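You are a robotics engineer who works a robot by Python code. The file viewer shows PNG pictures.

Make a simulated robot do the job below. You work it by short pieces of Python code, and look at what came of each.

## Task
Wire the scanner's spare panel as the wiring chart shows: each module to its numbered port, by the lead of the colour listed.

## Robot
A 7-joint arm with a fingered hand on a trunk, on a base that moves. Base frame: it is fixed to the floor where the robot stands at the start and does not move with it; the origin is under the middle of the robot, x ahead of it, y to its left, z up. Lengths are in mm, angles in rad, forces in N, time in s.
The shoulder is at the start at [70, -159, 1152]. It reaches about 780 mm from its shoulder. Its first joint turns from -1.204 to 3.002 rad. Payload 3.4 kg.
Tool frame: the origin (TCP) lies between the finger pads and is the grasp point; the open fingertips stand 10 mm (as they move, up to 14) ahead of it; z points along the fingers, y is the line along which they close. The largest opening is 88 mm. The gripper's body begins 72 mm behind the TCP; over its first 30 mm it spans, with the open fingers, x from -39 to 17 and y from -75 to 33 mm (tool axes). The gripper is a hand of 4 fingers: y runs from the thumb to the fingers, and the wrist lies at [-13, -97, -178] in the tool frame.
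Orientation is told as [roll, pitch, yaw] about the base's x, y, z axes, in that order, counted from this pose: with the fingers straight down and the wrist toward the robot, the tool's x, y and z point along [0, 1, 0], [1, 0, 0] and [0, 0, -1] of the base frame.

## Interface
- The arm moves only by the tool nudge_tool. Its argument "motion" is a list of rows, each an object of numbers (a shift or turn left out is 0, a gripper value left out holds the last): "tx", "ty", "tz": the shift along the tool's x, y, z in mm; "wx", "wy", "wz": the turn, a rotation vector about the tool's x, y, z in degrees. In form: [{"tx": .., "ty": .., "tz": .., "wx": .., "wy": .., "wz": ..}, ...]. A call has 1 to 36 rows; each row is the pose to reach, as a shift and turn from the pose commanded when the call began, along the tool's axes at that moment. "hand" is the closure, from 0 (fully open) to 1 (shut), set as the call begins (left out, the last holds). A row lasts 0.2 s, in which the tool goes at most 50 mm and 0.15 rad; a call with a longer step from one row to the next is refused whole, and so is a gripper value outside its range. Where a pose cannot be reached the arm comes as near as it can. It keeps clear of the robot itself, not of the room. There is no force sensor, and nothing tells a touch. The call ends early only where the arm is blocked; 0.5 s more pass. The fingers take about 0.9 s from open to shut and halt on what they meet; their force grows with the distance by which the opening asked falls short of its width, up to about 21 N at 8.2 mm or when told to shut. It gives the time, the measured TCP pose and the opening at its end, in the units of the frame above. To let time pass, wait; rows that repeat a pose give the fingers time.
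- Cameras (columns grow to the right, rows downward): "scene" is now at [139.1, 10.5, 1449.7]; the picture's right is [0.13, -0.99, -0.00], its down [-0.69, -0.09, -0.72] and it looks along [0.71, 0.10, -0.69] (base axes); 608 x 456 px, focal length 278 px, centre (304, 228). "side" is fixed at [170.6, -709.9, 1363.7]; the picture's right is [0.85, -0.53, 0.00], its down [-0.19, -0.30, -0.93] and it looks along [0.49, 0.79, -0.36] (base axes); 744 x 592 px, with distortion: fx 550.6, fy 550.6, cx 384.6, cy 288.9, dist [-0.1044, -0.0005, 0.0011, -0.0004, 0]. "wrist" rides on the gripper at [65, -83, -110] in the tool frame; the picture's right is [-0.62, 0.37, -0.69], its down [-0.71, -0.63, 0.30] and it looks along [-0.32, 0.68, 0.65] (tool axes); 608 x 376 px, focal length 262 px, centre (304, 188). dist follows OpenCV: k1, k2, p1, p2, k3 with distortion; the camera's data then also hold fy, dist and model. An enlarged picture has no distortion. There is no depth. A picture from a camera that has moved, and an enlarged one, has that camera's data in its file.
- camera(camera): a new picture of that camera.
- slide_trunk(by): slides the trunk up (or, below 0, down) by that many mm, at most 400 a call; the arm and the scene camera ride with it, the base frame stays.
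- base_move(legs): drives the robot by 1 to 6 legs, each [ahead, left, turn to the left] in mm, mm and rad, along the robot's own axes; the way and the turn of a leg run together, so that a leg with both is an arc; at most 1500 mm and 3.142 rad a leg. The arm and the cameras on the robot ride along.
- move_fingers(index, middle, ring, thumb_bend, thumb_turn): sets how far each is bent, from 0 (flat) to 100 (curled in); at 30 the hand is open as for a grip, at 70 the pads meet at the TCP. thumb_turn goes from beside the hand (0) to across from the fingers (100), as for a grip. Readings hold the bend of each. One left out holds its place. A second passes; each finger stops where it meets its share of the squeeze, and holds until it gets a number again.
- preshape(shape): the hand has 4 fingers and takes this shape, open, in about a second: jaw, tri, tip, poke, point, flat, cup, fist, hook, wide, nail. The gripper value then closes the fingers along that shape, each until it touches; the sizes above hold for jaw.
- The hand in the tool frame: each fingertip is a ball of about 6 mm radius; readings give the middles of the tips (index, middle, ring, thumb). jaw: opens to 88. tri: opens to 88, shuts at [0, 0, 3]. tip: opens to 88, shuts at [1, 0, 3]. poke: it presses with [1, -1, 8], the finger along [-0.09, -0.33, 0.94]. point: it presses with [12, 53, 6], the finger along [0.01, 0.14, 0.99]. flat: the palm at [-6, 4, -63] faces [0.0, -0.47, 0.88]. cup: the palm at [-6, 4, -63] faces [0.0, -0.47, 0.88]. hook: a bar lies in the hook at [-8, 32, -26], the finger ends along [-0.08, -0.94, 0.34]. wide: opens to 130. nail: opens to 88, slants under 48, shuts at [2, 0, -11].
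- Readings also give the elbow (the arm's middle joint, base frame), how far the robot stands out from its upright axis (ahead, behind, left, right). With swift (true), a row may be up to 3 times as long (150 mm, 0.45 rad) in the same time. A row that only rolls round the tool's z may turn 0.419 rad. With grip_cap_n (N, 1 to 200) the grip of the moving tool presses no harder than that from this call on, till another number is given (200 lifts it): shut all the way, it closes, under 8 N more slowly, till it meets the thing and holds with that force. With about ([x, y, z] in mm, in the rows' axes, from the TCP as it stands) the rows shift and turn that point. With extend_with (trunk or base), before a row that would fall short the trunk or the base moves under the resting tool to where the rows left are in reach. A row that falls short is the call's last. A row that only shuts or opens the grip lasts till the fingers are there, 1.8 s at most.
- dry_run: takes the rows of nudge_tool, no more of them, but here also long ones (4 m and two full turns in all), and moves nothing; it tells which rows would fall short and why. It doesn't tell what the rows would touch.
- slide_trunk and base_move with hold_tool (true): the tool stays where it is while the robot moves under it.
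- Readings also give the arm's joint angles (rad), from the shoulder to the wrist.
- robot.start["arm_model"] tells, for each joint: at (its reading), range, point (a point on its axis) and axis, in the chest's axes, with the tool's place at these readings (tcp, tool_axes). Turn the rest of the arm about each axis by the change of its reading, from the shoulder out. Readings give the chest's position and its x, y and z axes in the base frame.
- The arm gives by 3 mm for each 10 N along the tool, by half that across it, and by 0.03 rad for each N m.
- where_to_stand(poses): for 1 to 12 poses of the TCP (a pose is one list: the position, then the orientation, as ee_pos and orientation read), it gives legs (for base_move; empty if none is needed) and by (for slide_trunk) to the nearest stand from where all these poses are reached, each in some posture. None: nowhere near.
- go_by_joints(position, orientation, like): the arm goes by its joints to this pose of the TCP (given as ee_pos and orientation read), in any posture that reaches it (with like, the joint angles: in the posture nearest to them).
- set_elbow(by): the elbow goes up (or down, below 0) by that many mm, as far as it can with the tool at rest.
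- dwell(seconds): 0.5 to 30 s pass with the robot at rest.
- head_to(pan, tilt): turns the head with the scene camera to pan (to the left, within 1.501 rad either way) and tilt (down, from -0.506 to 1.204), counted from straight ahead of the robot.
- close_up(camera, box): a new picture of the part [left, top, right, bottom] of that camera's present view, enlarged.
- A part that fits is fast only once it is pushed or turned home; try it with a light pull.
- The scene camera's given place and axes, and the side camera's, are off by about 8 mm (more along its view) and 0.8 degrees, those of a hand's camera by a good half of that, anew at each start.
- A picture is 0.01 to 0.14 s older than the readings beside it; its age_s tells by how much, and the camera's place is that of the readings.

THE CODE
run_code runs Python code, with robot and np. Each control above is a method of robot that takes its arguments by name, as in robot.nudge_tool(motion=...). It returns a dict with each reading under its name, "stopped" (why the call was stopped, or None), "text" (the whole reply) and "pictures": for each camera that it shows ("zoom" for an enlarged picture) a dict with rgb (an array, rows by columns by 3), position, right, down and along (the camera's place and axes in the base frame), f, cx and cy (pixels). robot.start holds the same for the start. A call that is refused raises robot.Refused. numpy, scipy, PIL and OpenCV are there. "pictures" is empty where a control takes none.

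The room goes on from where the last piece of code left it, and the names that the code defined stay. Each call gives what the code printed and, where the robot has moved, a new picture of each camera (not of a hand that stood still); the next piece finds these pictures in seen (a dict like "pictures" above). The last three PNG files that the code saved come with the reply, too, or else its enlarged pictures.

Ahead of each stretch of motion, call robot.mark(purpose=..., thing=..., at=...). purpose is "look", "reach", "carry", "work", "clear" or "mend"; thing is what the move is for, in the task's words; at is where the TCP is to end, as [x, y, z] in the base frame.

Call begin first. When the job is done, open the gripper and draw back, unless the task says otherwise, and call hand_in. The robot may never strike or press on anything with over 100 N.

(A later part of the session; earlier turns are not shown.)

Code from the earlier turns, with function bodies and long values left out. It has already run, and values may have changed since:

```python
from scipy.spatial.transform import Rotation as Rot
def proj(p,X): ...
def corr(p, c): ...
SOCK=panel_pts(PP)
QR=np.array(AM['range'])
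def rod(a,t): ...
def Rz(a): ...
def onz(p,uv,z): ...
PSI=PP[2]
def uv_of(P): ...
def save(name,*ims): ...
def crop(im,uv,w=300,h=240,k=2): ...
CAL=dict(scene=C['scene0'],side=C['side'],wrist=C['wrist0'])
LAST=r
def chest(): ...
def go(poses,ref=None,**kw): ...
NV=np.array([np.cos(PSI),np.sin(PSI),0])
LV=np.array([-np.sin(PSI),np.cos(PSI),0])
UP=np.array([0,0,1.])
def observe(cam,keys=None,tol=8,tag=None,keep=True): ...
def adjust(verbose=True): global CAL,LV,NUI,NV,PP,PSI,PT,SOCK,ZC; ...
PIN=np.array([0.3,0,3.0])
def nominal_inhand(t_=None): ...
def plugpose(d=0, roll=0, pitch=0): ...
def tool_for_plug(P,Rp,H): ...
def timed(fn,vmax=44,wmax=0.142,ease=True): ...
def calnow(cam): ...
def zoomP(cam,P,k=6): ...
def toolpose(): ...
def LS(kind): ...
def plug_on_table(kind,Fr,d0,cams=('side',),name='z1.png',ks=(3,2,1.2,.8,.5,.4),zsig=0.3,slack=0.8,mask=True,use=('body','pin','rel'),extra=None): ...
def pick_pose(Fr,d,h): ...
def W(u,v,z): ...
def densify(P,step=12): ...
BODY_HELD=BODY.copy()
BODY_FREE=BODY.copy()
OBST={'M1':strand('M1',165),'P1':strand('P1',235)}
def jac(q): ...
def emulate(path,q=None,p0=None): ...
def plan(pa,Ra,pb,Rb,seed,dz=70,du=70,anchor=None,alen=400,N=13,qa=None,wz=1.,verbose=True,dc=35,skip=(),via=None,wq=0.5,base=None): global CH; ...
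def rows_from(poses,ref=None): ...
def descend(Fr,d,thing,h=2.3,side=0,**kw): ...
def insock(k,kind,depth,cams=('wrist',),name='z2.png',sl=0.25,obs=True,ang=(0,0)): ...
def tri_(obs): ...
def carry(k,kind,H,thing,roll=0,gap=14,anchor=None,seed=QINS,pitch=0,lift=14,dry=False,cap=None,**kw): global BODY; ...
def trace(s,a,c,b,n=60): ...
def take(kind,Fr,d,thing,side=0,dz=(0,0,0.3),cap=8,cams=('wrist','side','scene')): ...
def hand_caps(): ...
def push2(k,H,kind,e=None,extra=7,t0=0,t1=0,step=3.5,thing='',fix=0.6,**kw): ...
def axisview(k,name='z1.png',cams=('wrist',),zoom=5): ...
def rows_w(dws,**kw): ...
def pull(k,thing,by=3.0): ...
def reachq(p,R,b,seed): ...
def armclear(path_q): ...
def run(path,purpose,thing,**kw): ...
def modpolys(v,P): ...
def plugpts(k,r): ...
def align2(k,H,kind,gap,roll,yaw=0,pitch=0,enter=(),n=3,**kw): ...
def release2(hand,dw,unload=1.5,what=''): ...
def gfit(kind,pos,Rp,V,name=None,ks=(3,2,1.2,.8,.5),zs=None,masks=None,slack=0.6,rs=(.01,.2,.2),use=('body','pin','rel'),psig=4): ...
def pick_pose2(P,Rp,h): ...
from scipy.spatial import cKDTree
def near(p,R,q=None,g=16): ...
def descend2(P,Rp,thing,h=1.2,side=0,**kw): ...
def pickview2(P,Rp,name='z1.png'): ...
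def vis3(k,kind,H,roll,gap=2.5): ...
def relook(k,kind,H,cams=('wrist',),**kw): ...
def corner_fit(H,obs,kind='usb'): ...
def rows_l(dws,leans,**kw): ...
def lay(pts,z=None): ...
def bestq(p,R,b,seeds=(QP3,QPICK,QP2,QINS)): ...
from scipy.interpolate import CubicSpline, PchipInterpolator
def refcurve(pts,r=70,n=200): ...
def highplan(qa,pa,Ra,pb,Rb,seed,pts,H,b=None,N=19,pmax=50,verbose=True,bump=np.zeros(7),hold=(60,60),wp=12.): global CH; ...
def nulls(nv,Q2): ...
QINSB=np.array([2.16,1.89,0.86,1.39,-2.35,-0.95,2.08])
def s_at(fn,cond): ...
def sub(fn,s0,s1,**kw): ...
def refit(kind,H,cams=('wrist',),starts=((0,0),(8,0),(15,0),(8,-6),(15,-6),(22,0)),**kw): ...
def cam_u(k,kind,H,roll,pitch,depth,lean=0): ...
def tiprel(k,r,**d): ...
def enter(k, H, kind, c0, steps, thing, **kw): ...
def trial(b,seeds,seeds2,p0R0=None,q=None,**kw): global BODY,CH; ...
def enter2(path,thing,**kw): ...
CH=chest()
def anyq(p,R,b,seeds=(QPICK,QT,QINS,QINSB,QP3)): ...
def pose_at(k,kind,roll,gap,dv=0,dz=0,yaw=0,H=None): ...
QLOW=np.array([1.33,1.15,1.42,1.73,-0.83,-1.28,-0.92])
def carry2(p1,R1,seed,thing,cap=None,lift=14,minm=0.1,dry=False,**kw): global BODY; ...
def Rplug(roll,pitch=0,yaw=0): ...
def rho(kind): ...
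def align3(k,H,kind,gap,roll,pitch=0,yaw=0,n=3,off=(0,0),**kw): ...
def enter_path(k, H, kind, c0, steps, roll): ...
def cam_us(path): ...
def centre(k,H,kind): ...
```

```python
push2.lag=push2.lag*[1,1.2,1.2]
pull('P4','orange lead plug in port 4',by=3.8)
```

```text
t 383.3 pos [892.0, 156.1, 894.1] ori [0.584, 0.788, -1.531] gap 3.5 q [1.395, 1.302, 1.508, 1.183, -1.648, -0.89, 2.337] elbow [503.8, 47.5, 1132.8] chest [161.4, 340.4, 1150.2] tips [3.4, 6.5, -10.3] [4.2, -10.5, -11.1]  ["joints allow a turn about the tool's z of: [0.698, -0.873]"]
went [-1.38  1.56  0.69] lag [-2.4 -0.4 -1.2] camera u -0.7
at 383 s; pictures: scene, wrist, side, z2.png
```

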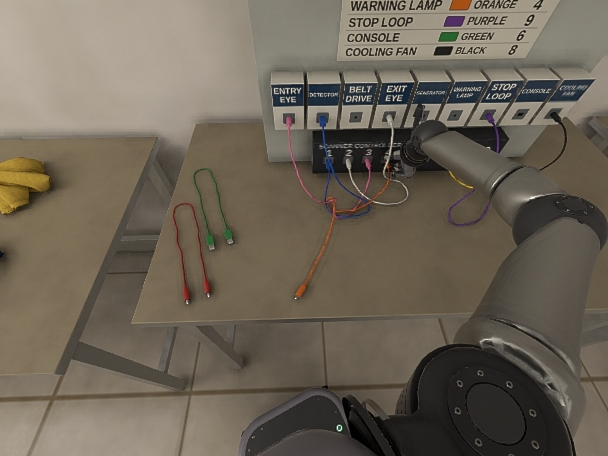

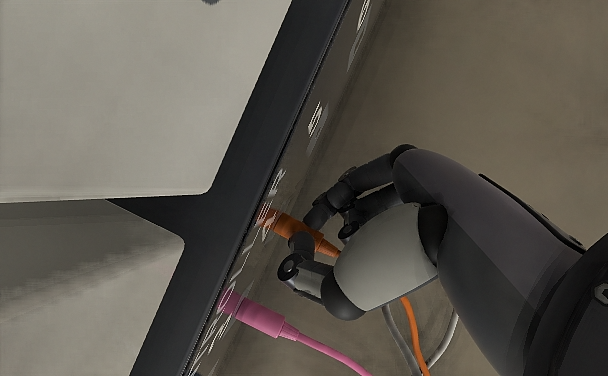

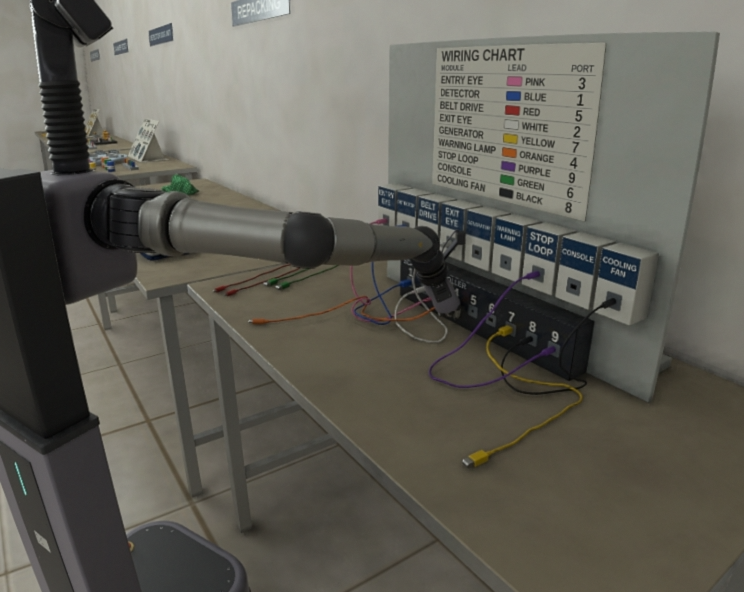

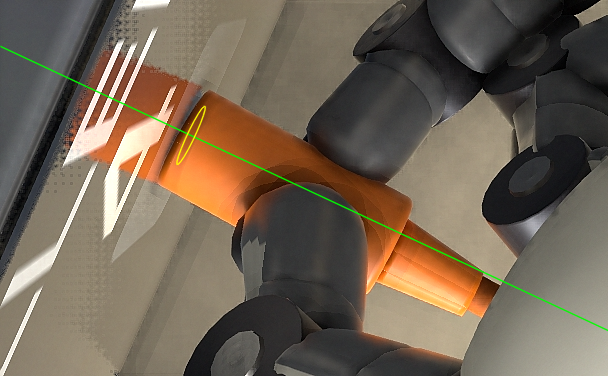

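```python
def release3(hand,offs,what):
    p0,R0=toolpose(); B=plugpose(); path=[(p0+B@np.array(x,float),R0) for x in offs]
    robot.mark(purpose='clear',thing=what,at=path[-1][0].tolist()); go(path,ref=(p0,R0),hand=hand)
release3(0.76,[(1.2,0,0),(1.2,-0.5,0.5),(-3,-8,9),(-15,-25,27),(-35,-45,45)],'orange lead plug in port 4')
OBST['plugs']=np.r_[OBST['plugs'],plugpts('P4',6)]
observe('wrist',tol=5); observe('scene',tol=5); adjust(False)
cs=corr(robot.camera(camera='scene')['pictures']['scene'],calnow('scene')); F0=onz(cs,(296,296),ZC); F1=onz(cs,(305,284),ZC); d0=np.arctan2(*(F0-F1)[[1,0]])
Fr,d=plug_on_table('fat',F0,d0,cams=('side','scene'),ks=(4,3,2,1.2,.8,.5,.4),name='z3.png'); print(np.degrees(d-PSI))
s=corr(robot.close_up(camera='side',box=[300,200,500,359])['pictures']['zoom'],CAL['side'])
c=corr(robot.close_up(camera='scene',box=[255,105,455,255])['pictures']['zoom'],calnow('scene'))
save('z1.png',np.clip(s['rgb']*1.5,0,255).astype(np.uint8)); save('z2.png',np.clip(c['rgb']*1.5,0,255).astype(np.uint8))
```

```text
t 384.9 pos [856.0, 108.2, 939.0] ori [0.58, 0.786, -1.532] gap 20.7 q [1.485, 1.506, 1.527, 1.347, -1.642, -0.993, 2.278] elbow [465.5, 9.3, 1145.8] chest [159.9, 339.2, 1151.3] tips [2.2, 16.9, -10.5] [2.0, -16.8, -10.9]  ["joints allow a turn about the tool's z of: [0.873, -1.047]"]
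   err [-2.81  1.29 -0.8 ] [-0.03  0.06  0.17]
wrist384.9 saw ['M4', 'P5', 'P6']
scene384.9 saw ['M2', 'M4', 'P5', 'M5', 'M7']
plug [516.57 382.08 855.2 ] uv [-373.  308.] deg 151.0 scale 0.008 slack [-0.59  0.11] sd [0.17 0.51 0.23 0.  ] rms 0.62 172
147.37527625661517
at 385 s; pictures: scene, wrist, side, z3.png, z1.png, z2.png
```

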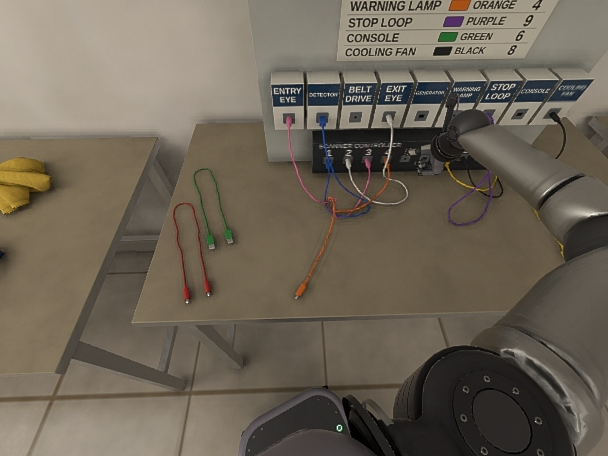

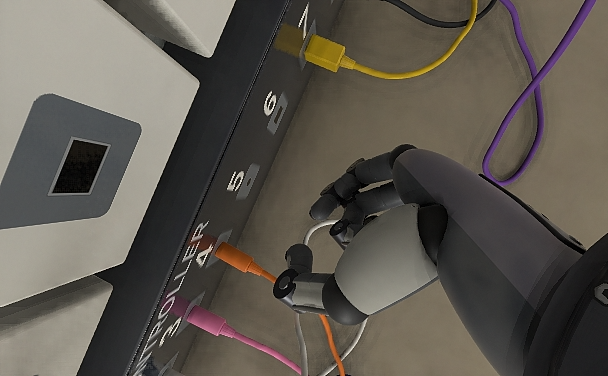

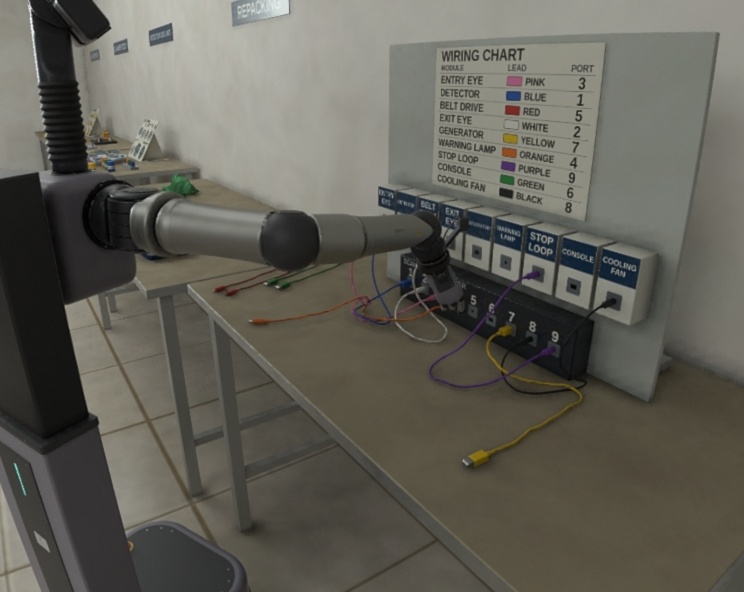

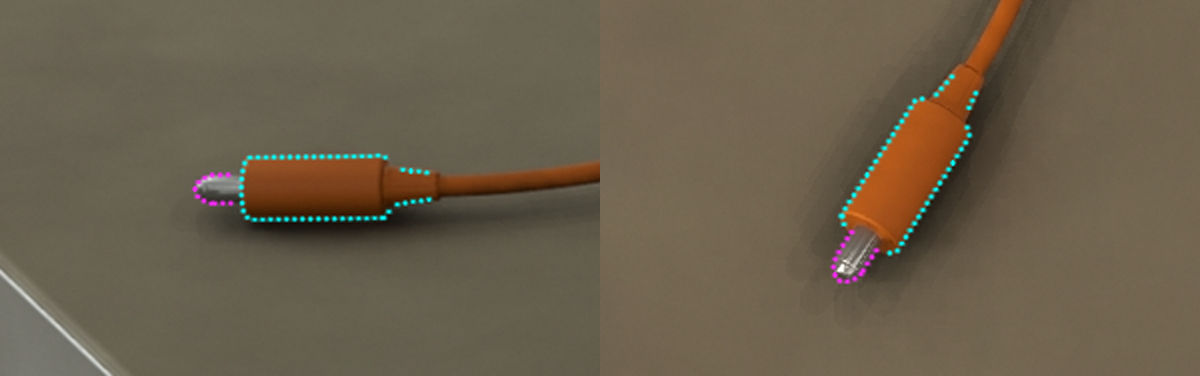

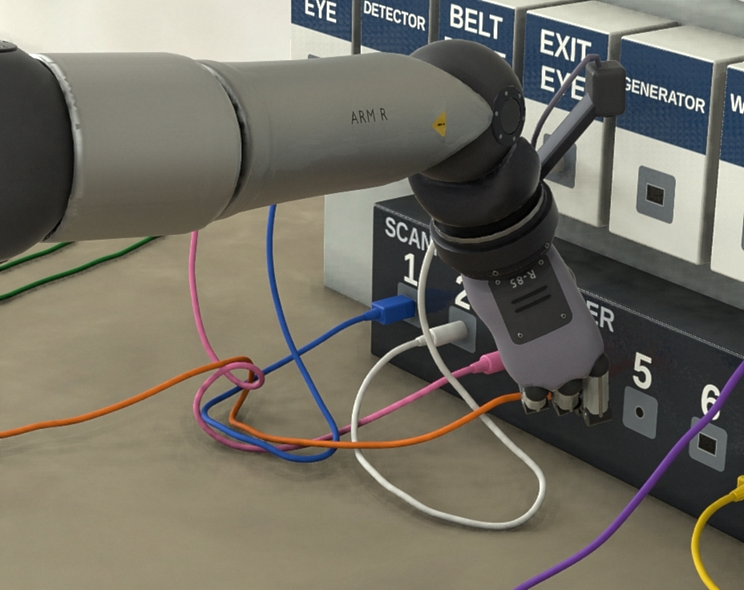

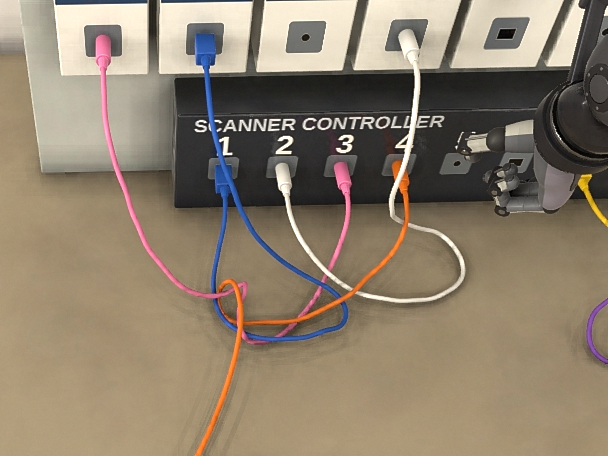

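```python
X,e_=tri_([(s,(250,362)),(c,(228,282))]); print(uv_of(X),X[2],e_)
a=zoomP('side',X-UP*15,6); b_=zoomP('scene',X-UP*15,6)
save('z1.png',np.clip(crop(a['rgb'],proj(a,X-UP*15),260,240,2.6)*1.5,0,255).astype(np.uint8),np.clip(crop(b_['rgb'],proj(b_,X-UP*15),260,240,2.6)*1.5,0,255).astype(np.uint8))
```

```text
[-124.283  220.869] 884.7520774008511 [np.float64(0.7), np.float64(0.7)]
at 385 s; pictures: z1.png
```

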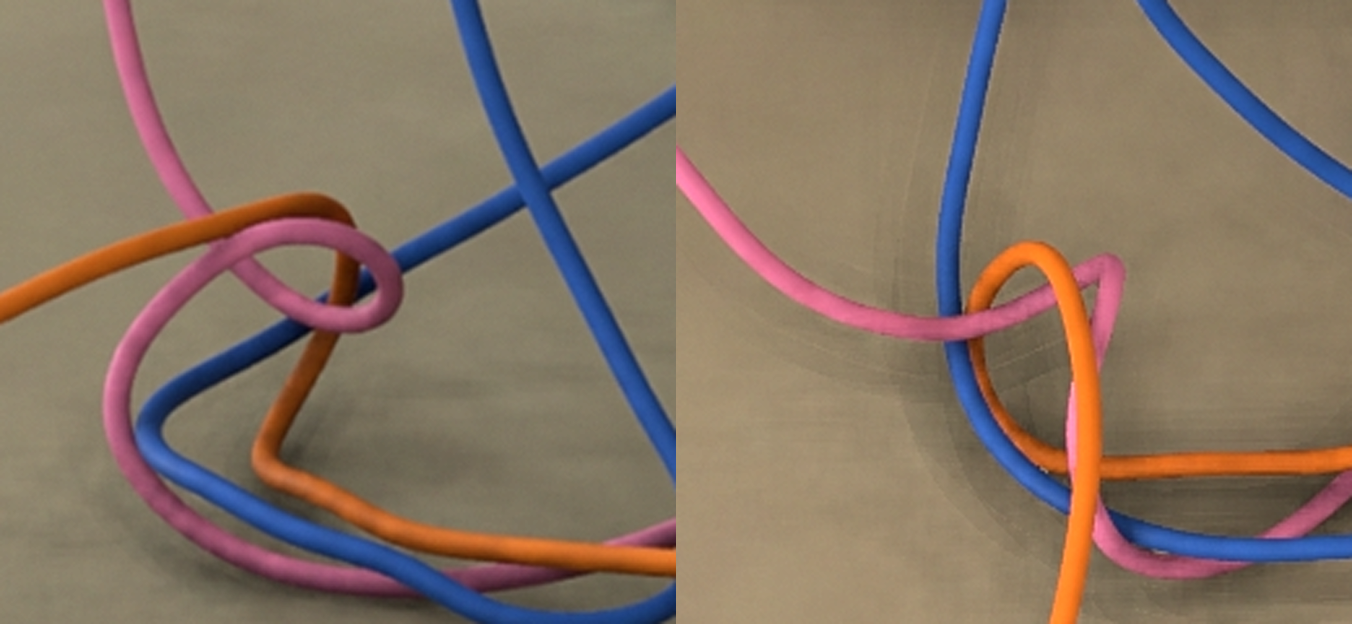

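```python
OBST['blue']=np.r_[densify([SOCK['M1']-NV*38,W(-75,240,1012)]+list(trace(s,[(272,207),(274,280),(292,340),(320,395),(337,430),(330,455),(300,460),(250,438),(210,420),(205,405),(240,383),(300,352),(345,323),(372,315)],c,[(219,150),(236,210),(265,250),(310,278),(340,297),(346,315),(325,332),(270,340),(235,330),(218,305),(214,270),(222,235),(224,195)])),8)]
OBST['pink']=densify([SOCK['M0']-NV*38,W(-75,318,1012)]+list(trace(s,[(194,233),(195,300),(208,350),(230,376),(252,386),(263,376),(245,365),(215,375),(198,405),(205,435),(240,450),(300,445),(370,417),(430,386),(480,366)],c,[(118,180),(138,230),(165,275),(200,296),(230,293),(245,285),(243,300),(239,320),(245,338),(265,341),(295,325),(322,287),(342,245),(348,205),(345,192)])),8)
OBST['orange']=densify([SOCK['P4']-NV*38,W(-75,58,888),W(-125,95,872),W(-160,150,860),W(-165,215,855),X,W(-200,225,875),W(-260,245,856),W(-330,283,853)],8)
p0,R0=toolpose(); p1,R1=pick_pose(Fr,d,26); BODY=BODY_FREE
path=plan(p0,R0,p1,R1,QLOW,verbose=1,dz=85,dc=35,via=[(0.45,W(-230,60,990),.5)],skip=('orange',)); E=plan.em; print('   margins',np.minimum(E-QR[:,0],QR[:,1]-E).min(0).round(2),plan.clear[2].round()); armclear(E)
d_=robot.dry_run(motion=rows_from(path[:36],(p0,R0))); print(d_['text'][:40])
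```

```text
[(-91, 233, 986), (-104, 224, 970), (-110, 212, 942), (-112, 194, 915), (-114, 170, 893), (-116, 143, 872), (-135, 120, 861), (-160, 133, 865), (-174, 162, 872), (-172, 194, 868), (-151, 221, 865), (-113, 229, 870), (-80, 224, 882), (-51, 219, 895)]
[(-94, 313, 952), (-111, 301, 948), (-122, 287, 924), (-129, 268, 896), (-131, 240, 875), (-125, 208, 880), (-156, 213, 884), (-171, 200, 863), (-157, 179, 849), (-137, 153, 856), (-115, 136, 867), (-90, 120, 881), (-63, 112, 892), (-30, 108, 897)]
rows 34 cost 34.2 q end [ 1.51  1.53  1.11  2.16 -1.02 -0.53 -0.29] emulated [ 1.46  1.53  1.17  2.16 -1.03 -0.54 -0.29] min margin 0.15 min clear z 24 u 40 lead 44
   0 [-55.  11.] 939.0 dir [ 1.    0.09 -0.01] clear z 70 u 40 lead 48 
   5 [-110.   10.] 952.0 dir [0.82 0.56 0.11] clear z 94 u 93 lead 50 
   10 [-163.   12.] 970.0 dir [0.44 0.9  0.02] clear z 121 u 136 lead 82 
   15 [-190.   58.] 985.0 dir [-0.01  0.99  0.14] clear z 122 u 164 lead 78 
   20 [-206.  189.] 987.0 dir [0.1  0.86 0.5 ] clear z 104 u 179 lead 95 
   25 [-303.  252.] 972.0 dir [-0.27  0.88  0.4 ] clear z 110 u 254 lead 128 
   30 [-354.  296.] 905.0 dir [-0.78  0.62  0.09] clear z 54 u 278 lead 136 
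   33 [-360.  300.] 871.0 dir [-0.87  0.49  0.  ] clear z 24 u 268 lead 125 
   margins [0.94 0.41 1.04 0.15 0.59 1.03 0.75] [ 48.  50.  46.  44.  45.  50.  57.  65.  71.  76.  82.  89.  90.  89.  84.  78.  69.  60.  59.  85.  95. 103. 108. 113. 120. 128. 134. 137. 138. 138. 136.
 132. 127. 125.]
arm clear of leads [ 76. 101. 132. 160. 179. 167. 141. 174. 184. 163. 118.  90.] min 76 of panel min 92
every row is in reach
fingertips at the
at 385 s; pictures: scene, wrist, side
```

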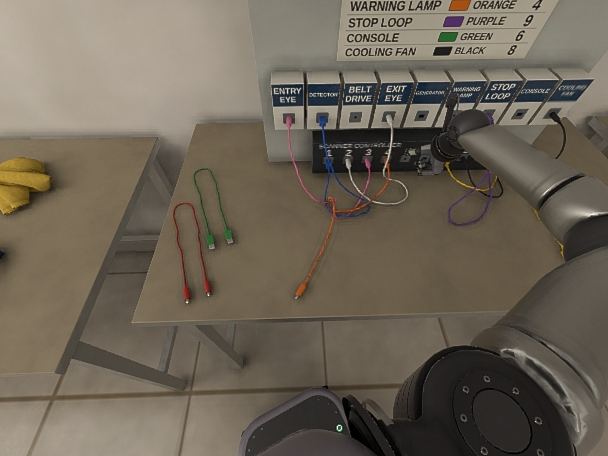

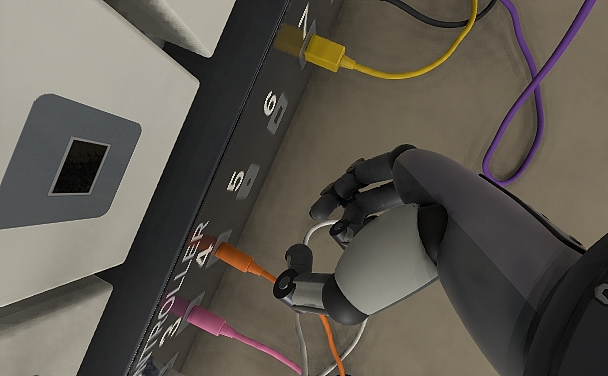

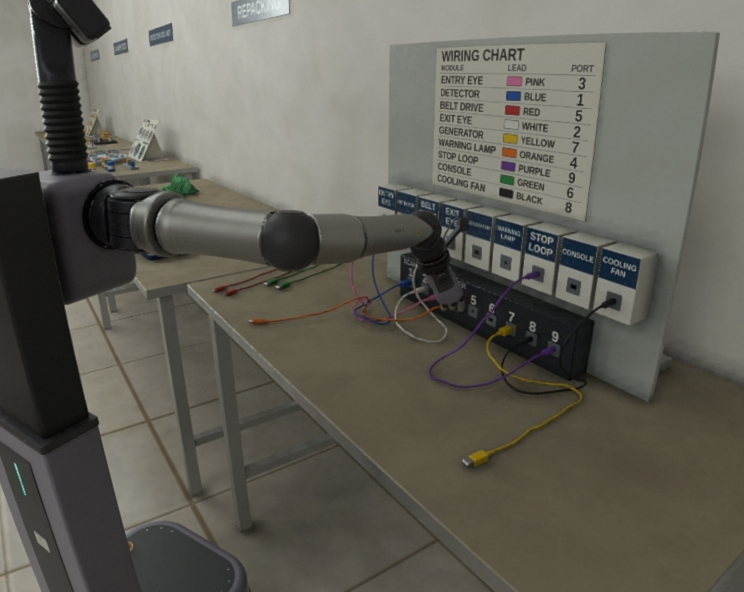

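```python
cands=[]
for via in (None,[(0.5,W(-200,160,990),.3)]):
    pth=plan(p0,R0,p1,R1,np.array([1.5,1.5,1.1,2.15,-1.0,-.55,-.3]),verbose=1,dz=85,dc=35,via=via,skip=('orange',)); E=plan.em; print('   margins',np.minimum(E-QR[:,0],QR[:,1]-E).min(0).round(2),plan.clear[2].round()); armclear(E); cands.append(pth)
```

```text
rows 23 cost 7.5 q end [ 1.5   1.53  1.13  2.16 -1.02 -0.53 -0.29] emulated [ 1.5   1.53  1.13  2.16 -1.02 -0.53 -0.29] min margin 0.29 min clear z 24 u 40 lead 35
   0 [-57.  13.] 940.0 dir [ 1.    0.09 -0.02] clear z 71 u 40 lead 47 
   3 [-110.   37.] 958.0 dir [0.9  0.43 0.03] clear z 90 u 91 lead 36 
   6 [-157.   80.] 972.0 dir [0.66 0.75 0.1 ] clear z 106 u 133 lead 35 
   9 [-200.  131.] 981.0 dir [0.31 0.94 0.15] clear z 118 u 160 lead 52 
   12 [-243.  184.] 986.0 dir [-0.08  0.98  0.17] clear z 128 u 185 lead 95 
   15 [-285.  235.] 986.0 dir [-0.46  0.88  0.15] clear z 132 u 215 lead 124 
   18 [-329.  282.] 961.0 dir [-0.76  0.65  0.07] clear z 111 u 253 lead 150 
   21 [-358.  300.] 879.0 dir [-0.87  0.49  0.  ] clear z 32 u 266 lead 127 
   22 [-360.  300.] 871.0 dir [-0.87  0.49  0.  ] clear z 24 u 268 lead 125 
   margins [1.32 0.71 1.03 0.29 1.24 1.03 0.77] [ 47.  43.  35.  36.  35.  35.  35.  38.  40.  52.  71.  93.  95.  99. 109. 124. 133. 140. 150. 145. 135. 127. 125.]
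arm clear of leads [ 78. 110. 127. 135. 147. 167. 168.  96.] min 78 of panel min 94
rows 31 cost 31.9 q end [ 1.67  1.53  0.96  2.16 -1.01 -0.53 -0.3 ] emulated [ 1.56  1.53  1.07  2.16 -1.02 -0.53 -0.29] min margin 0.14 min clear z 24 u 41 lead 40
   0 [-55.  11.] 939.0 dir [ 1.    0.08 -0.  ] clear z 70 u 41 lead 48 
   5 [-114.   20.] 957.0 dir [0.81 0.55 0.19] clear z 98 u 98 lead 50 
   10 [-165.   48.] 979.0 dir [0.36 0.9  0.26] clear z 124 u 138 lead 65 
   15 [-156.  168.] 988.0 dir [-0.22  0.88  0.43] clear z 92 u 128 lead 46 
   20 [-262.  254.] 981.0 dir [-0.09  0.87  0.49] clear z 111 u 227 lead 114 
   25 [-340.  291.] 941.0 dir [-0.62  0.75  0.23] clear z 86 u 274 lead 140 
   30 [-360.  300.] 871.0 dir [-0.87  0.49  0.  ] clear z 24 u 268 lead 125 
   margins [0.61 0.49 1.04 0.14 0.42 1.04 0.75] [ 48.  50.  43.  40.  43.  50.  56.  60.  65.  66.  65.  59.  52.  46.  42.  46.  46.  51.  73.  95. 114. 123. 133. 136. 139. 140. 139. 136. 132. 127. 125.]
arm clear of leads [ 76. 102. 135. 165. 165. 103. 136. 165. 155. 115.  90.] min 76 of panel min 93
at 385 s; pictures: none, as the robot has not moved
```

```python
path=cands[0]; d_=robot.dry_run(motion=rows_from(path[:36],(p0,R0))); assert 'every row' in d_['text']
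run(path,'reach','orange lead, second plug',hand=0.79)
Fr,d=plug_on_table('fat',Fr,d,cams=('wrist','side'))
```

```text
t 390.7 pos [532.0, 375.7, 874.5] ori [0.613, -0.002, 1.066] gap 18.9 q [1.517, 1.527, 1.114, 2.162, -1.021, -0.532, -0.286] elbow [457.4, 4.4, 1141.1] chest [159.4, 341.3, 1152.8] tips [2.0, 15.3, -11.3] [2.2, -15.5, -11.7]  ["joints allow a turn about the tool's z of: [0.0, -3.142]"]
   err [2.24 0.94 3.15] [0.16 0.05 0.13]
plug [517.83 381.98 855.18] uv [-372.  308.] deg 151.6 scale 0.008 slack [-1.18  0.19] sd [0.06 0.17 0.28 0.  ] rms 0.58 141
at 391 s; pictures: scene, wrist, side, z1.png
```

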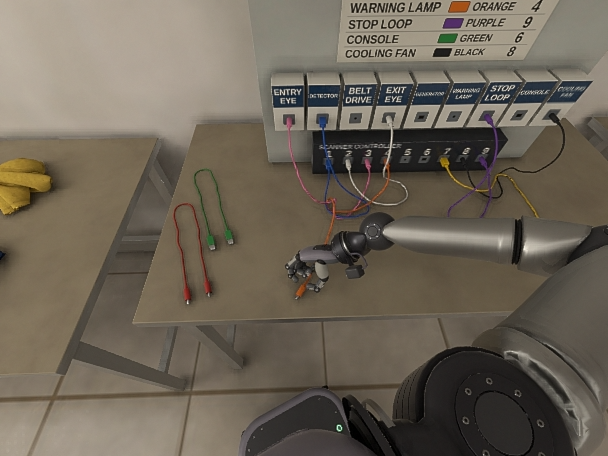

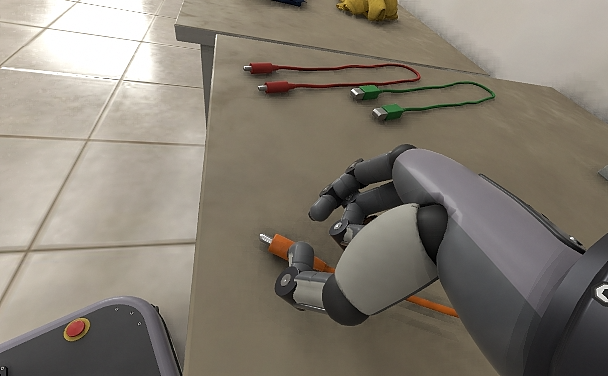

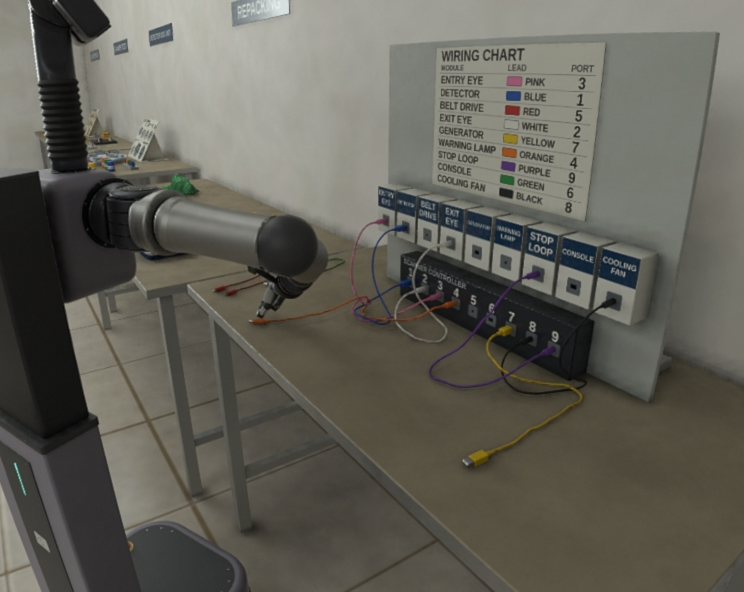

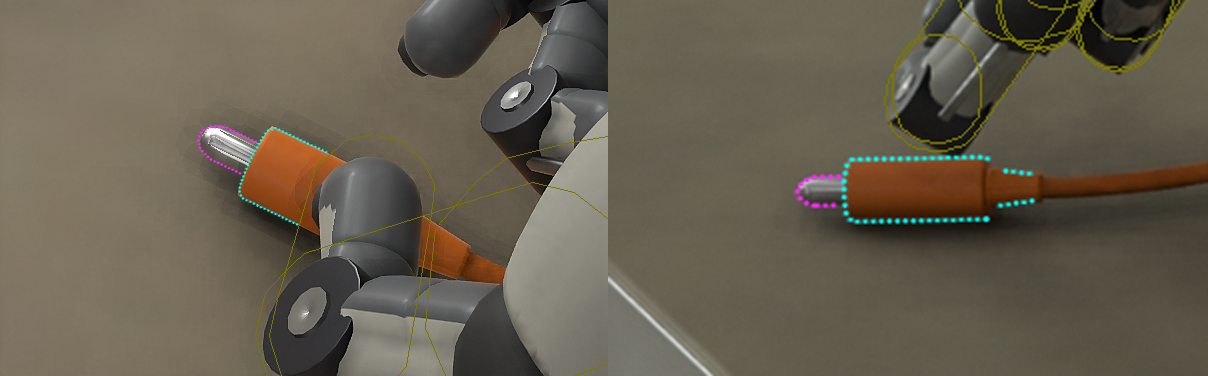

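```python
descend(Fr,d,'orange lead, second plug',h=1.0)
m=pickview2(Fr,Rz(d)); print(m)
if abs(m[1])<2.5 and m[2]<3.0:
    H=take('fat',Fr,d,'orange lead, second plug',side=0,dz=(-0.5,-0.5,-0.2),cap=8)
```

```text
t 392.0 pos [531.2, 375.1, 847.2] ori [0.609, 0.002, 1.075] gap 18.9 q [1.484, 1.482, 1.072, 2.115, -0.969, -0.483, -0.382] elbow [464.5, 10.3, 1131.4] chest [160.7, 338.6, 1150.0] tips [2.0, 15.3, -11.3] [2.2, -15.5, -11.7]  ["joints allow a turn about the tool's z of: [0.0, -2.967]"]
   err [0.1  0.3  1.01] [-0.15 -0.04  0.  ]
   cam err [-1.3  -0.47 -0.68]
index,thumb in plug [-19.  -14.3   0.7] [-19.   16.5   1.3]
[-19.004   1.087   0.977]
t 393.8 pos [531.4, 375.1, 846.9] ori [0.611, 0.005, 1.075] gap 7.4 q [1.482, 1.482, 1.072, 2.112, -0.965, -0.485, -0.384] elbow [464.5, 10.3, 1131.4] chest [160.7, 338.7, 1150.0] tips [3.8, 8.6, -11.5] [2.1, -11.8, -12.4]  ["joints allow a turn about the tool's z of: [0.0, -2.967]"]
   err [1.6  0.76 1.58] [0.05 0.2  0.05]
inhand [18.69 -3.87 -2.05] roll,pitch,yaw [-0.4 -7.3  3.5] index,thumb in plug [-18.3 -11.4   1.4] [-19.    9.1   1.5] slack [ 0.06 -1.   -0.99 -0.4 ] sd [0.12 0.18 0.23] [0.6 0.3 0.2] rms 0.79 210 dims [26.05  5.88  9.4   2.67]
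at 394 s; pictures: scene, wrist, side, z1.png, z3.png
```

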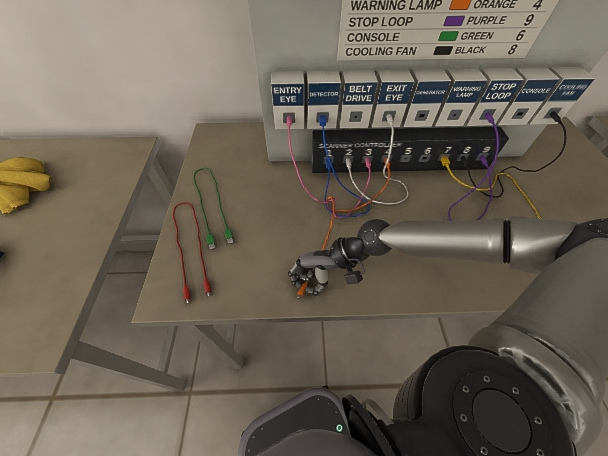

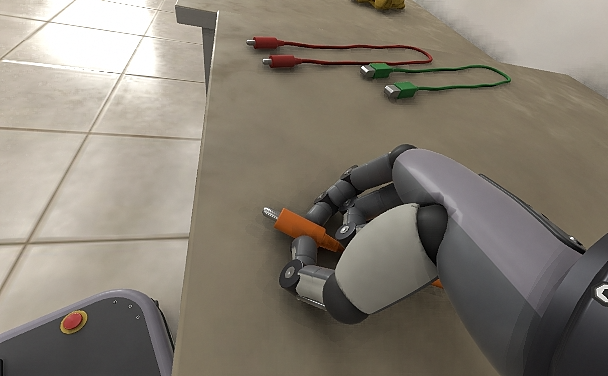

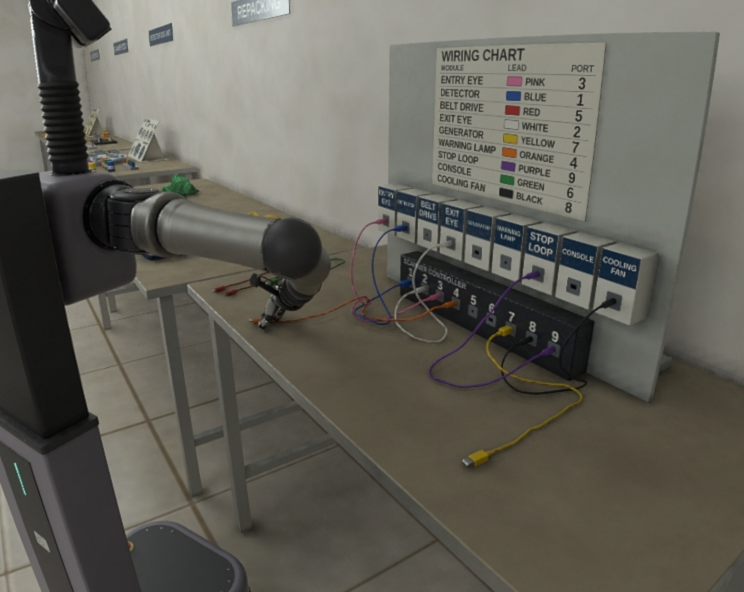

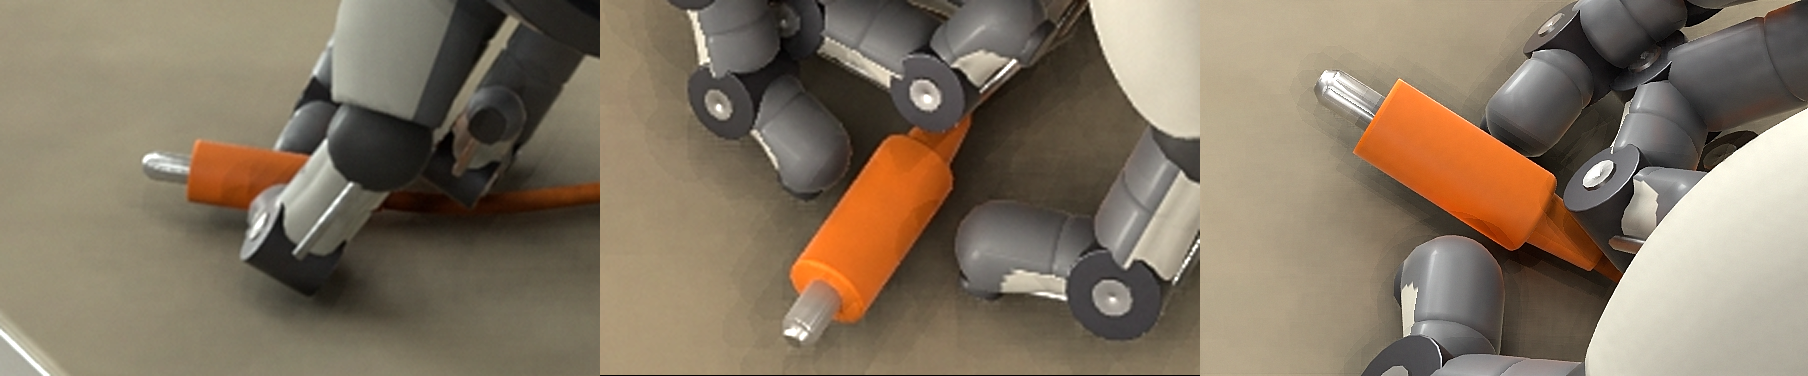

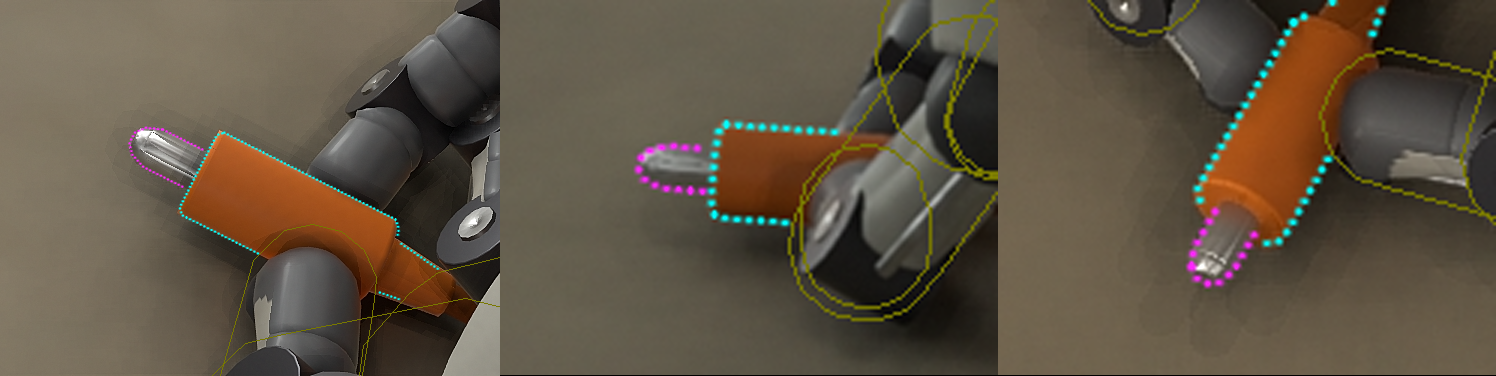

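```python
ORG=OBST.pop('orange'); pa,Ra=toolpose(); qa=np.array(LAST['joint angles'])
Hs=(H[0],H[1]); Rp=Rplug(10,-4); pb,Rb=tool_for_plug(SOCK['M5']-NV*22-Rp[:,0]*LS('fat'),Rp,H)
sc=[(0,148,7),(.2,130,15),(.45,70,20),(.7,25,15),(1,0,0)]
path=highplan(qa,pa,Ra,pb,Rb,QINSB,[W(-335,275,975),W(-245,40,1020),W(-262,-290,1020),W(-135,-95,1050)],H,sched=sc,wr=8,pmax=40,rmax=.4,wm=10,wn=35,rr=70,wp=8,hold=(40,50))
print([(*[int(x) for x in uv_of(p_+R_@PIN)],int((p_+R_@PIN)[2])) for p_,R_ in path]); armclear(highplan.em)
```

```text
rows 30 cost 103.2 len 979 q end [-0.58  2.25  2.99  1.14  1.88  0.95 -1.08] em [-1.26  2.92  1.82  1.14  1.02 -0.84  0.99] margin -0.40 sv 0.14 cable 128 head 169 panel 15 lead 35
   0 [-354.  294.] 865.0 d 152 pitch 8 roll -1 [ 1.49  1.5   1.09  2.1  -0.9  -0.53 -0.45] cab 128 head 169 lead 108
   4 [-315.  223.] 985.0 d 159 pitch 11 roll -22 [ 1.63  1.77  1.22  1.97 -0.37 -0.98 -0.95] cab 128 head 235 lead 138
   8 [-255.   61.] 1012.0 d 139 pitch 15 roll -27 [ 1.68  1.95  1.24  1.56 -0.21 -1.23 -1.  ] cab 128 head 238 lead 128
   12 [-252. -110.] 1017.0 d 112 pitch 16 roll -27 [ 1.69  2.09  1.25  1.18 -0.14 -1.26 -0.98] cab 128 head 229 lead 113
   16 [-258. -246.] 1018.0 d 79 pitch 16 roll -24 [ 1.65  2.16  1.3   1.02 -0.12 -0.97 -0.86] cab 128 head 223 lead 135
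   20 [-179. -170.] 1030.0 d 48 pitch 19 roll -14 [ 1.12  2.21  1.56  1.7  -0.02  0.04 -0.4 ] cab 128 head 216 lead 62
   24 [-99. -90.] 1040.0 d 20 pitch 12 roll 3 [-0.3   2.51  2.36  1.68  1.03  0.14 -0.17] cab 128 head 174 lead 40
   28 [-51. -84.] 1033.0 d 1 pitch -2 roll 9 [-1.25  2.94  1.83  1.17  1.04 -0.8   0.96] cab 128 head 200 lead 38
   29 [-51. -83.] 1033.0 d 0 pitch -3 roll 9 [-1.26  2.92  1.82  1.14  1.02 -0.84  0.99] cab 128 head 202 lead 39
[(-354, 294, 865), (-349, 290, 892), (-342, 282, 934), (-330, 259, 968), (-314, 222, 984), (-299, 181, 989), (-284, 141, 997), (-268, 102, 1005), (-255, 61, 1012), (-247, 18, 1016), (-247, -24, 1016), (-249, -67, 1016), (-252, -110, 1016), (-254, -149, 1017), (-255, -184, 1017), (-257, -217, 1017), (-257, -245, 1018), (-245, -258, 1019), (-213, -239, 1025), (-189, -204, 1029), (-178, -169, 1030), (-157, -139, 1042), (-138, -113, 1047), (-123, -96, 1042), (-98, -90, 1039), (-73, -88, 1038), (-56, -87, 1036), (-51, -85, 1034), (-50, -83, 1033), (-50, -83, 1032)]
arm clear of leads [111. 144. 146. 129. 173. 163. 176. 163. 144. 128.] min 111 of panel min 61
at 394 s; pictures: none, as the robot has not moved
```

```python
Rp=plugpose(np.radians(25),0,-np.radians(12)); Rw=Rp@H[1].T; pw=W(-240,-235,1020)-Rw@PIN
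QW=reachq(pw,Rw,chest(),[1.5,1.9,1.4,1.4,-1.8,-1.1,1.4]); print(QW)
carry2(pw,Rw,QW[1],'orange lead plug toward WARNING LAMP',dry=True,via=[(0.45,W(-250,40,1010),.4)],dc=35,dz=110)
seg1=carry.path; q1=plan.em[-1]
BODY=BODY_HELD; plan(pw,Rw,pb,Rb,QINSB,qa=q1,verbose=1,dc=30); E=plan.em; print(np.minimum(E-QR[:,0],QR[:,1]-E).min(0).round(2))
```

```text
(np.float64(0.25314924381289616), array([ 1.413,  2.312,  1.567,  1.688, -1.865, -0.596,  1.453]))
rows 21 cost 11.0 q end [ 0.5   2.35  1.7   1.69 -1.57 -0.    1.74] emulated [ 0.9   2.33  1.65  1.69 -1.71 -0.27  1.62] min margin 0.24 min clear z 21 u 182 lead 70
   0 [-357.  299.] 869.0 dir [-0.87  0.49  0.01] clear z 21 u 265 lead 121 
   3 [-330.  270.] 971.0 dir [-0.76  0.64  0.08] clear z 121 u 258 lead 157 
   6 [-288.  197.] 1014.0 dir [-0.45  0.88  0.16] clear z 162 u 233 lead 147 
   9 [-254.  116.] 1015.0 dir [-0.06  0.98  0.19] clear z 161 u 218 lead 118 
   12 [-223.   21.] 1002.0 dir [0.33 0.93 0.18] clear z 149 u 192 lead 126 
   15 [-204. -100.] 990.0 dir [0.64 0.74 0.18] clear z 137 u 182 lead 70 
   18 [-226. -210.] 1003.0 dir [0.86 0.5  0.1 ] clear z 152 u 198 lead 123 
   20 [-235. -233.] 1010.0 dir [0.9  0.42 0.08] clear z 160 u 206 lead 126 
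margins [1.29 0.24 0.92 0.26 1.16 1.3  1.38] lead [121. 132. 146. 157. 156. 153. 147. 148. 134. 118. 112. 115. 126. 116.  86.  70.  75. 101. 123. 125. 126.]
arm clear of leads [122. 182. 196. 214. 207. 182. 211.] min 122 of panel min 264
NOT MOVED 23 every row is in reach
fingertips at the last pose, as now be
rows 23 cost 83.2 q end [ 1.74  1.36  1.51  1.14 -2.15 -1.48  1.99] emulated [ 1.72  1.36  1.54  1.14 -2.15 -1.48  1.99] min margin 0.26 min clear z 70 u 1 lead -7
   0 [-235. -243.] 1007.0 dir [0.91 0.42 0.07] clear z 157 u 206 lead 123 
   3 [-236. -342.] 960.0 dir [0.89 0.45 0.05] clear z 110 u 207 lead 101 
   6 [-161. -247.] 929.0 dir [ 0.72  0.69 -0.03] clear z 77 u 135 lead 27 
   9 [-107. -130.] 924.0 dir [ 0.55  0.83 -0.04] clear z 70 u 79 lead 5 
   12 [-104.   -4.] 937.0 dir [ 0.4   0.91 -0.1 ] clear z 79 u 68 lead 54 
   15 [-117.  -18.] 986.0 dir [ 0.68  0.69 -0.24] clear z 129 u 85 lead 77 
   18 [-91. -61.] 1011.0 dir [ 0.9   0.34 -0.28] clear z 155 u 46 lead 39 
   21 [-51. -80.] 1021.0 dir [ 0.97  0.06 -0.21] clear z 167 u 5 lead 25 
   22 [-48. -81.] 1022.0 dir [ 0.98  0.04 -0.2 ] clear z 169 u 1 lead 25 
[1.24 0.26 0.93 0.78 0.71 0.52 1.01]
at 394 s; pictures: scene, wrist, side
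```

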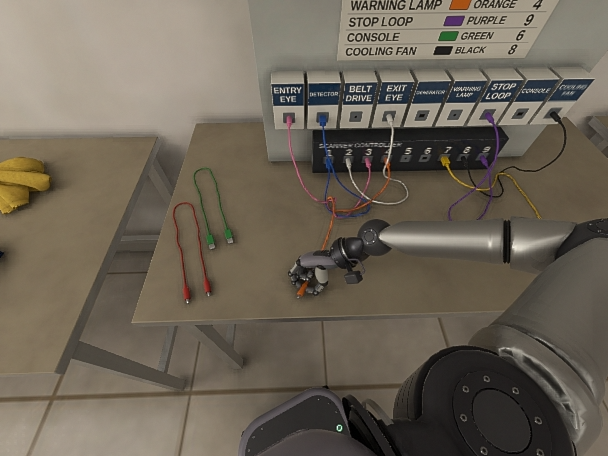

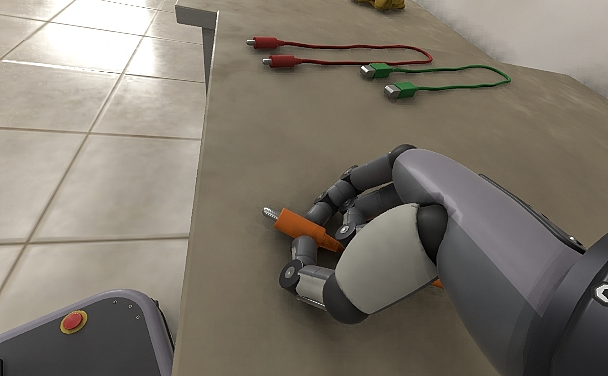

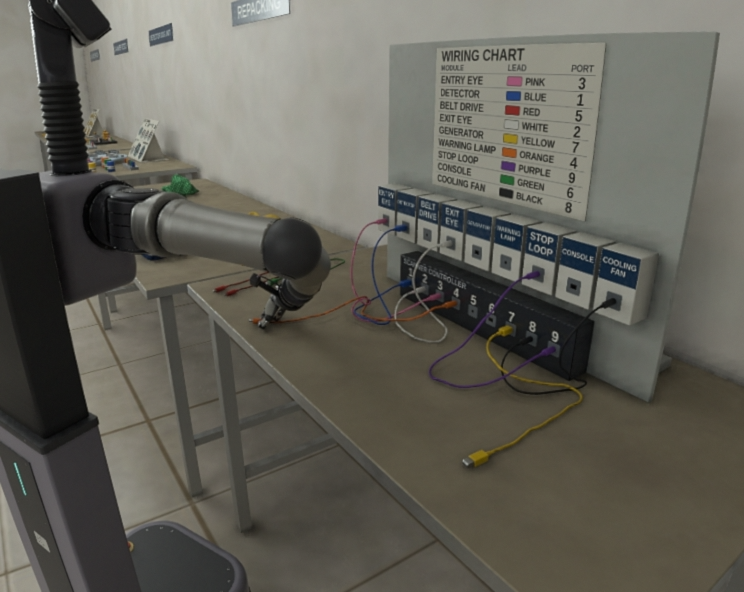

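```python
from scipy.spatial.transform import RotationSpline
def key(u,v,z,d,pitch=0,roll=0,H=None):
    H=H or nominal_inhand(); R=plugpose(np.radians(d))@rod(np.array([0,1.,0]),-np.radians(pitch))@rod(np.array([1.,0,0]),np.radians(roll))@H[1].T; return W(u,v,z)-R@PIN,R
def cpath(keys,qa=None,vmax=44,verbose=True,body=None,b=None,skip=()):
    global CH
    CH=b or chest(); P=np.array([p+R@PIN for p,R in keys]); Rs=Rot.from_matrix([R for p,R in keys])
    dt=np.maximum(np.linalg.norm(np.diff(P,axis=0),axis=1)/44,(Rs[:-1].inv()*Rs[1:]).magnitude()/.142)**.75; T=np.r_[0,np.cumsum(dt)]; T/=T[-1]
    cs=CubicSpline(T,P,bc_type='natural'); rs_=RotationSpline(T,Rs)
    def fn(t): R=rs_(t).as_matrix(); return cs(t)-R@PIN,R
    cpath.fn=fn; path=timed(fn,vmax=vmax); E=emulate(path,qa); cpath.em=E; sv=[np.linalg.svd(jac(q)[0])[1][-1] for q in E]
    Bd=BODY if body is None else body; tree=cKDTree(np.concatenate([v for k,v in OBST.items() if k not in skip])); cl=[]
    for p,R in path:
        X=p+Bd[:,:3]@R.T; cl.append([(tree.query(X)[0]-Bd[:,3]).min(),(X[:,2]-Bd[:,3]).min()-849.4,(-(X-SOCK['P5'])@NV-Bd[:,3]+np.where(X[:,2]-Bd[:,3]>1114,52,0)).min()])
    cl=np.array(cl); cpath.cl=cl; cpath.mg=np.minimum(E-QR[:,0],QR[:,1]-E).min(0)
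    print('rows',len(path),'q end',E[-1].round(2),'margins',cpath.mg.round(2),'sv %.2f'%min(sv),'max dq %.2f'%np.abs(np.diff(E,axis=0)).max(),'min lead,z,u',cl.min(0).round())
    if verbose: print('   ',[(*[int(x) for x in uv_of(p+R@PIN)],int((p+R@PIN)[2]),int(c_)) for (p,R),c_ in zip(path[::2],cl[::2,0])])
    if b is None: armclear(E)
    return path
def ok(path):
    d=robot.dry_run(motion=rows_from(path[:36],toolpose())); r='every row' in d['text'] and len(path)<=36
    if not r: print(len(path),d['text'][:300])
    return r
BODY=BODY_HELD
ks=[(pa,Ra),(pa+UP*25,Ra),key(-325,255,975,132,12,-8,H),key(-255,40,1020,85,20,-5,H),key(-250,-235,1025,35,24,12,H),key(-150,-125,1050,12,12,12,H),(pb-NV*14+UP*2,Rb),(pb,Rb)]
path=cpath(ks); print(ok(path))
```

```text
rows 26 q end [-0.64  2.42  2.78  1.14 -0.94 -0.81  1.97] margins [ 0.51  0.05 -0.21  0.18  1.66  1.2   0.92] sv 0.13 max dq 0.50 min lead,z,u [39.  8. 16.]
    [(-356, 297, 866, 114), (-344, 282, 932, 145), (-320, 248, 981, 153), (-291, 195, 1009, 152), (-265, 118, 1019, 141), (-254, 31, 1019, 141), (-255, -56, 1017, 134), (-260, -144, 1016, 118), (-259, -224, 1019, 134), (-221, -209, 1036, 104), (-166, -141, 1049, 63), (-105, -94, 1044, 44), (-59, -82, 1033, 39)]
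arm clear of leads [117. 175. 206. 230. 213. 208. 220. 165. 131.] min 117 of panel min 61
True
at 394 s; pictures: scene, wrist, side
```

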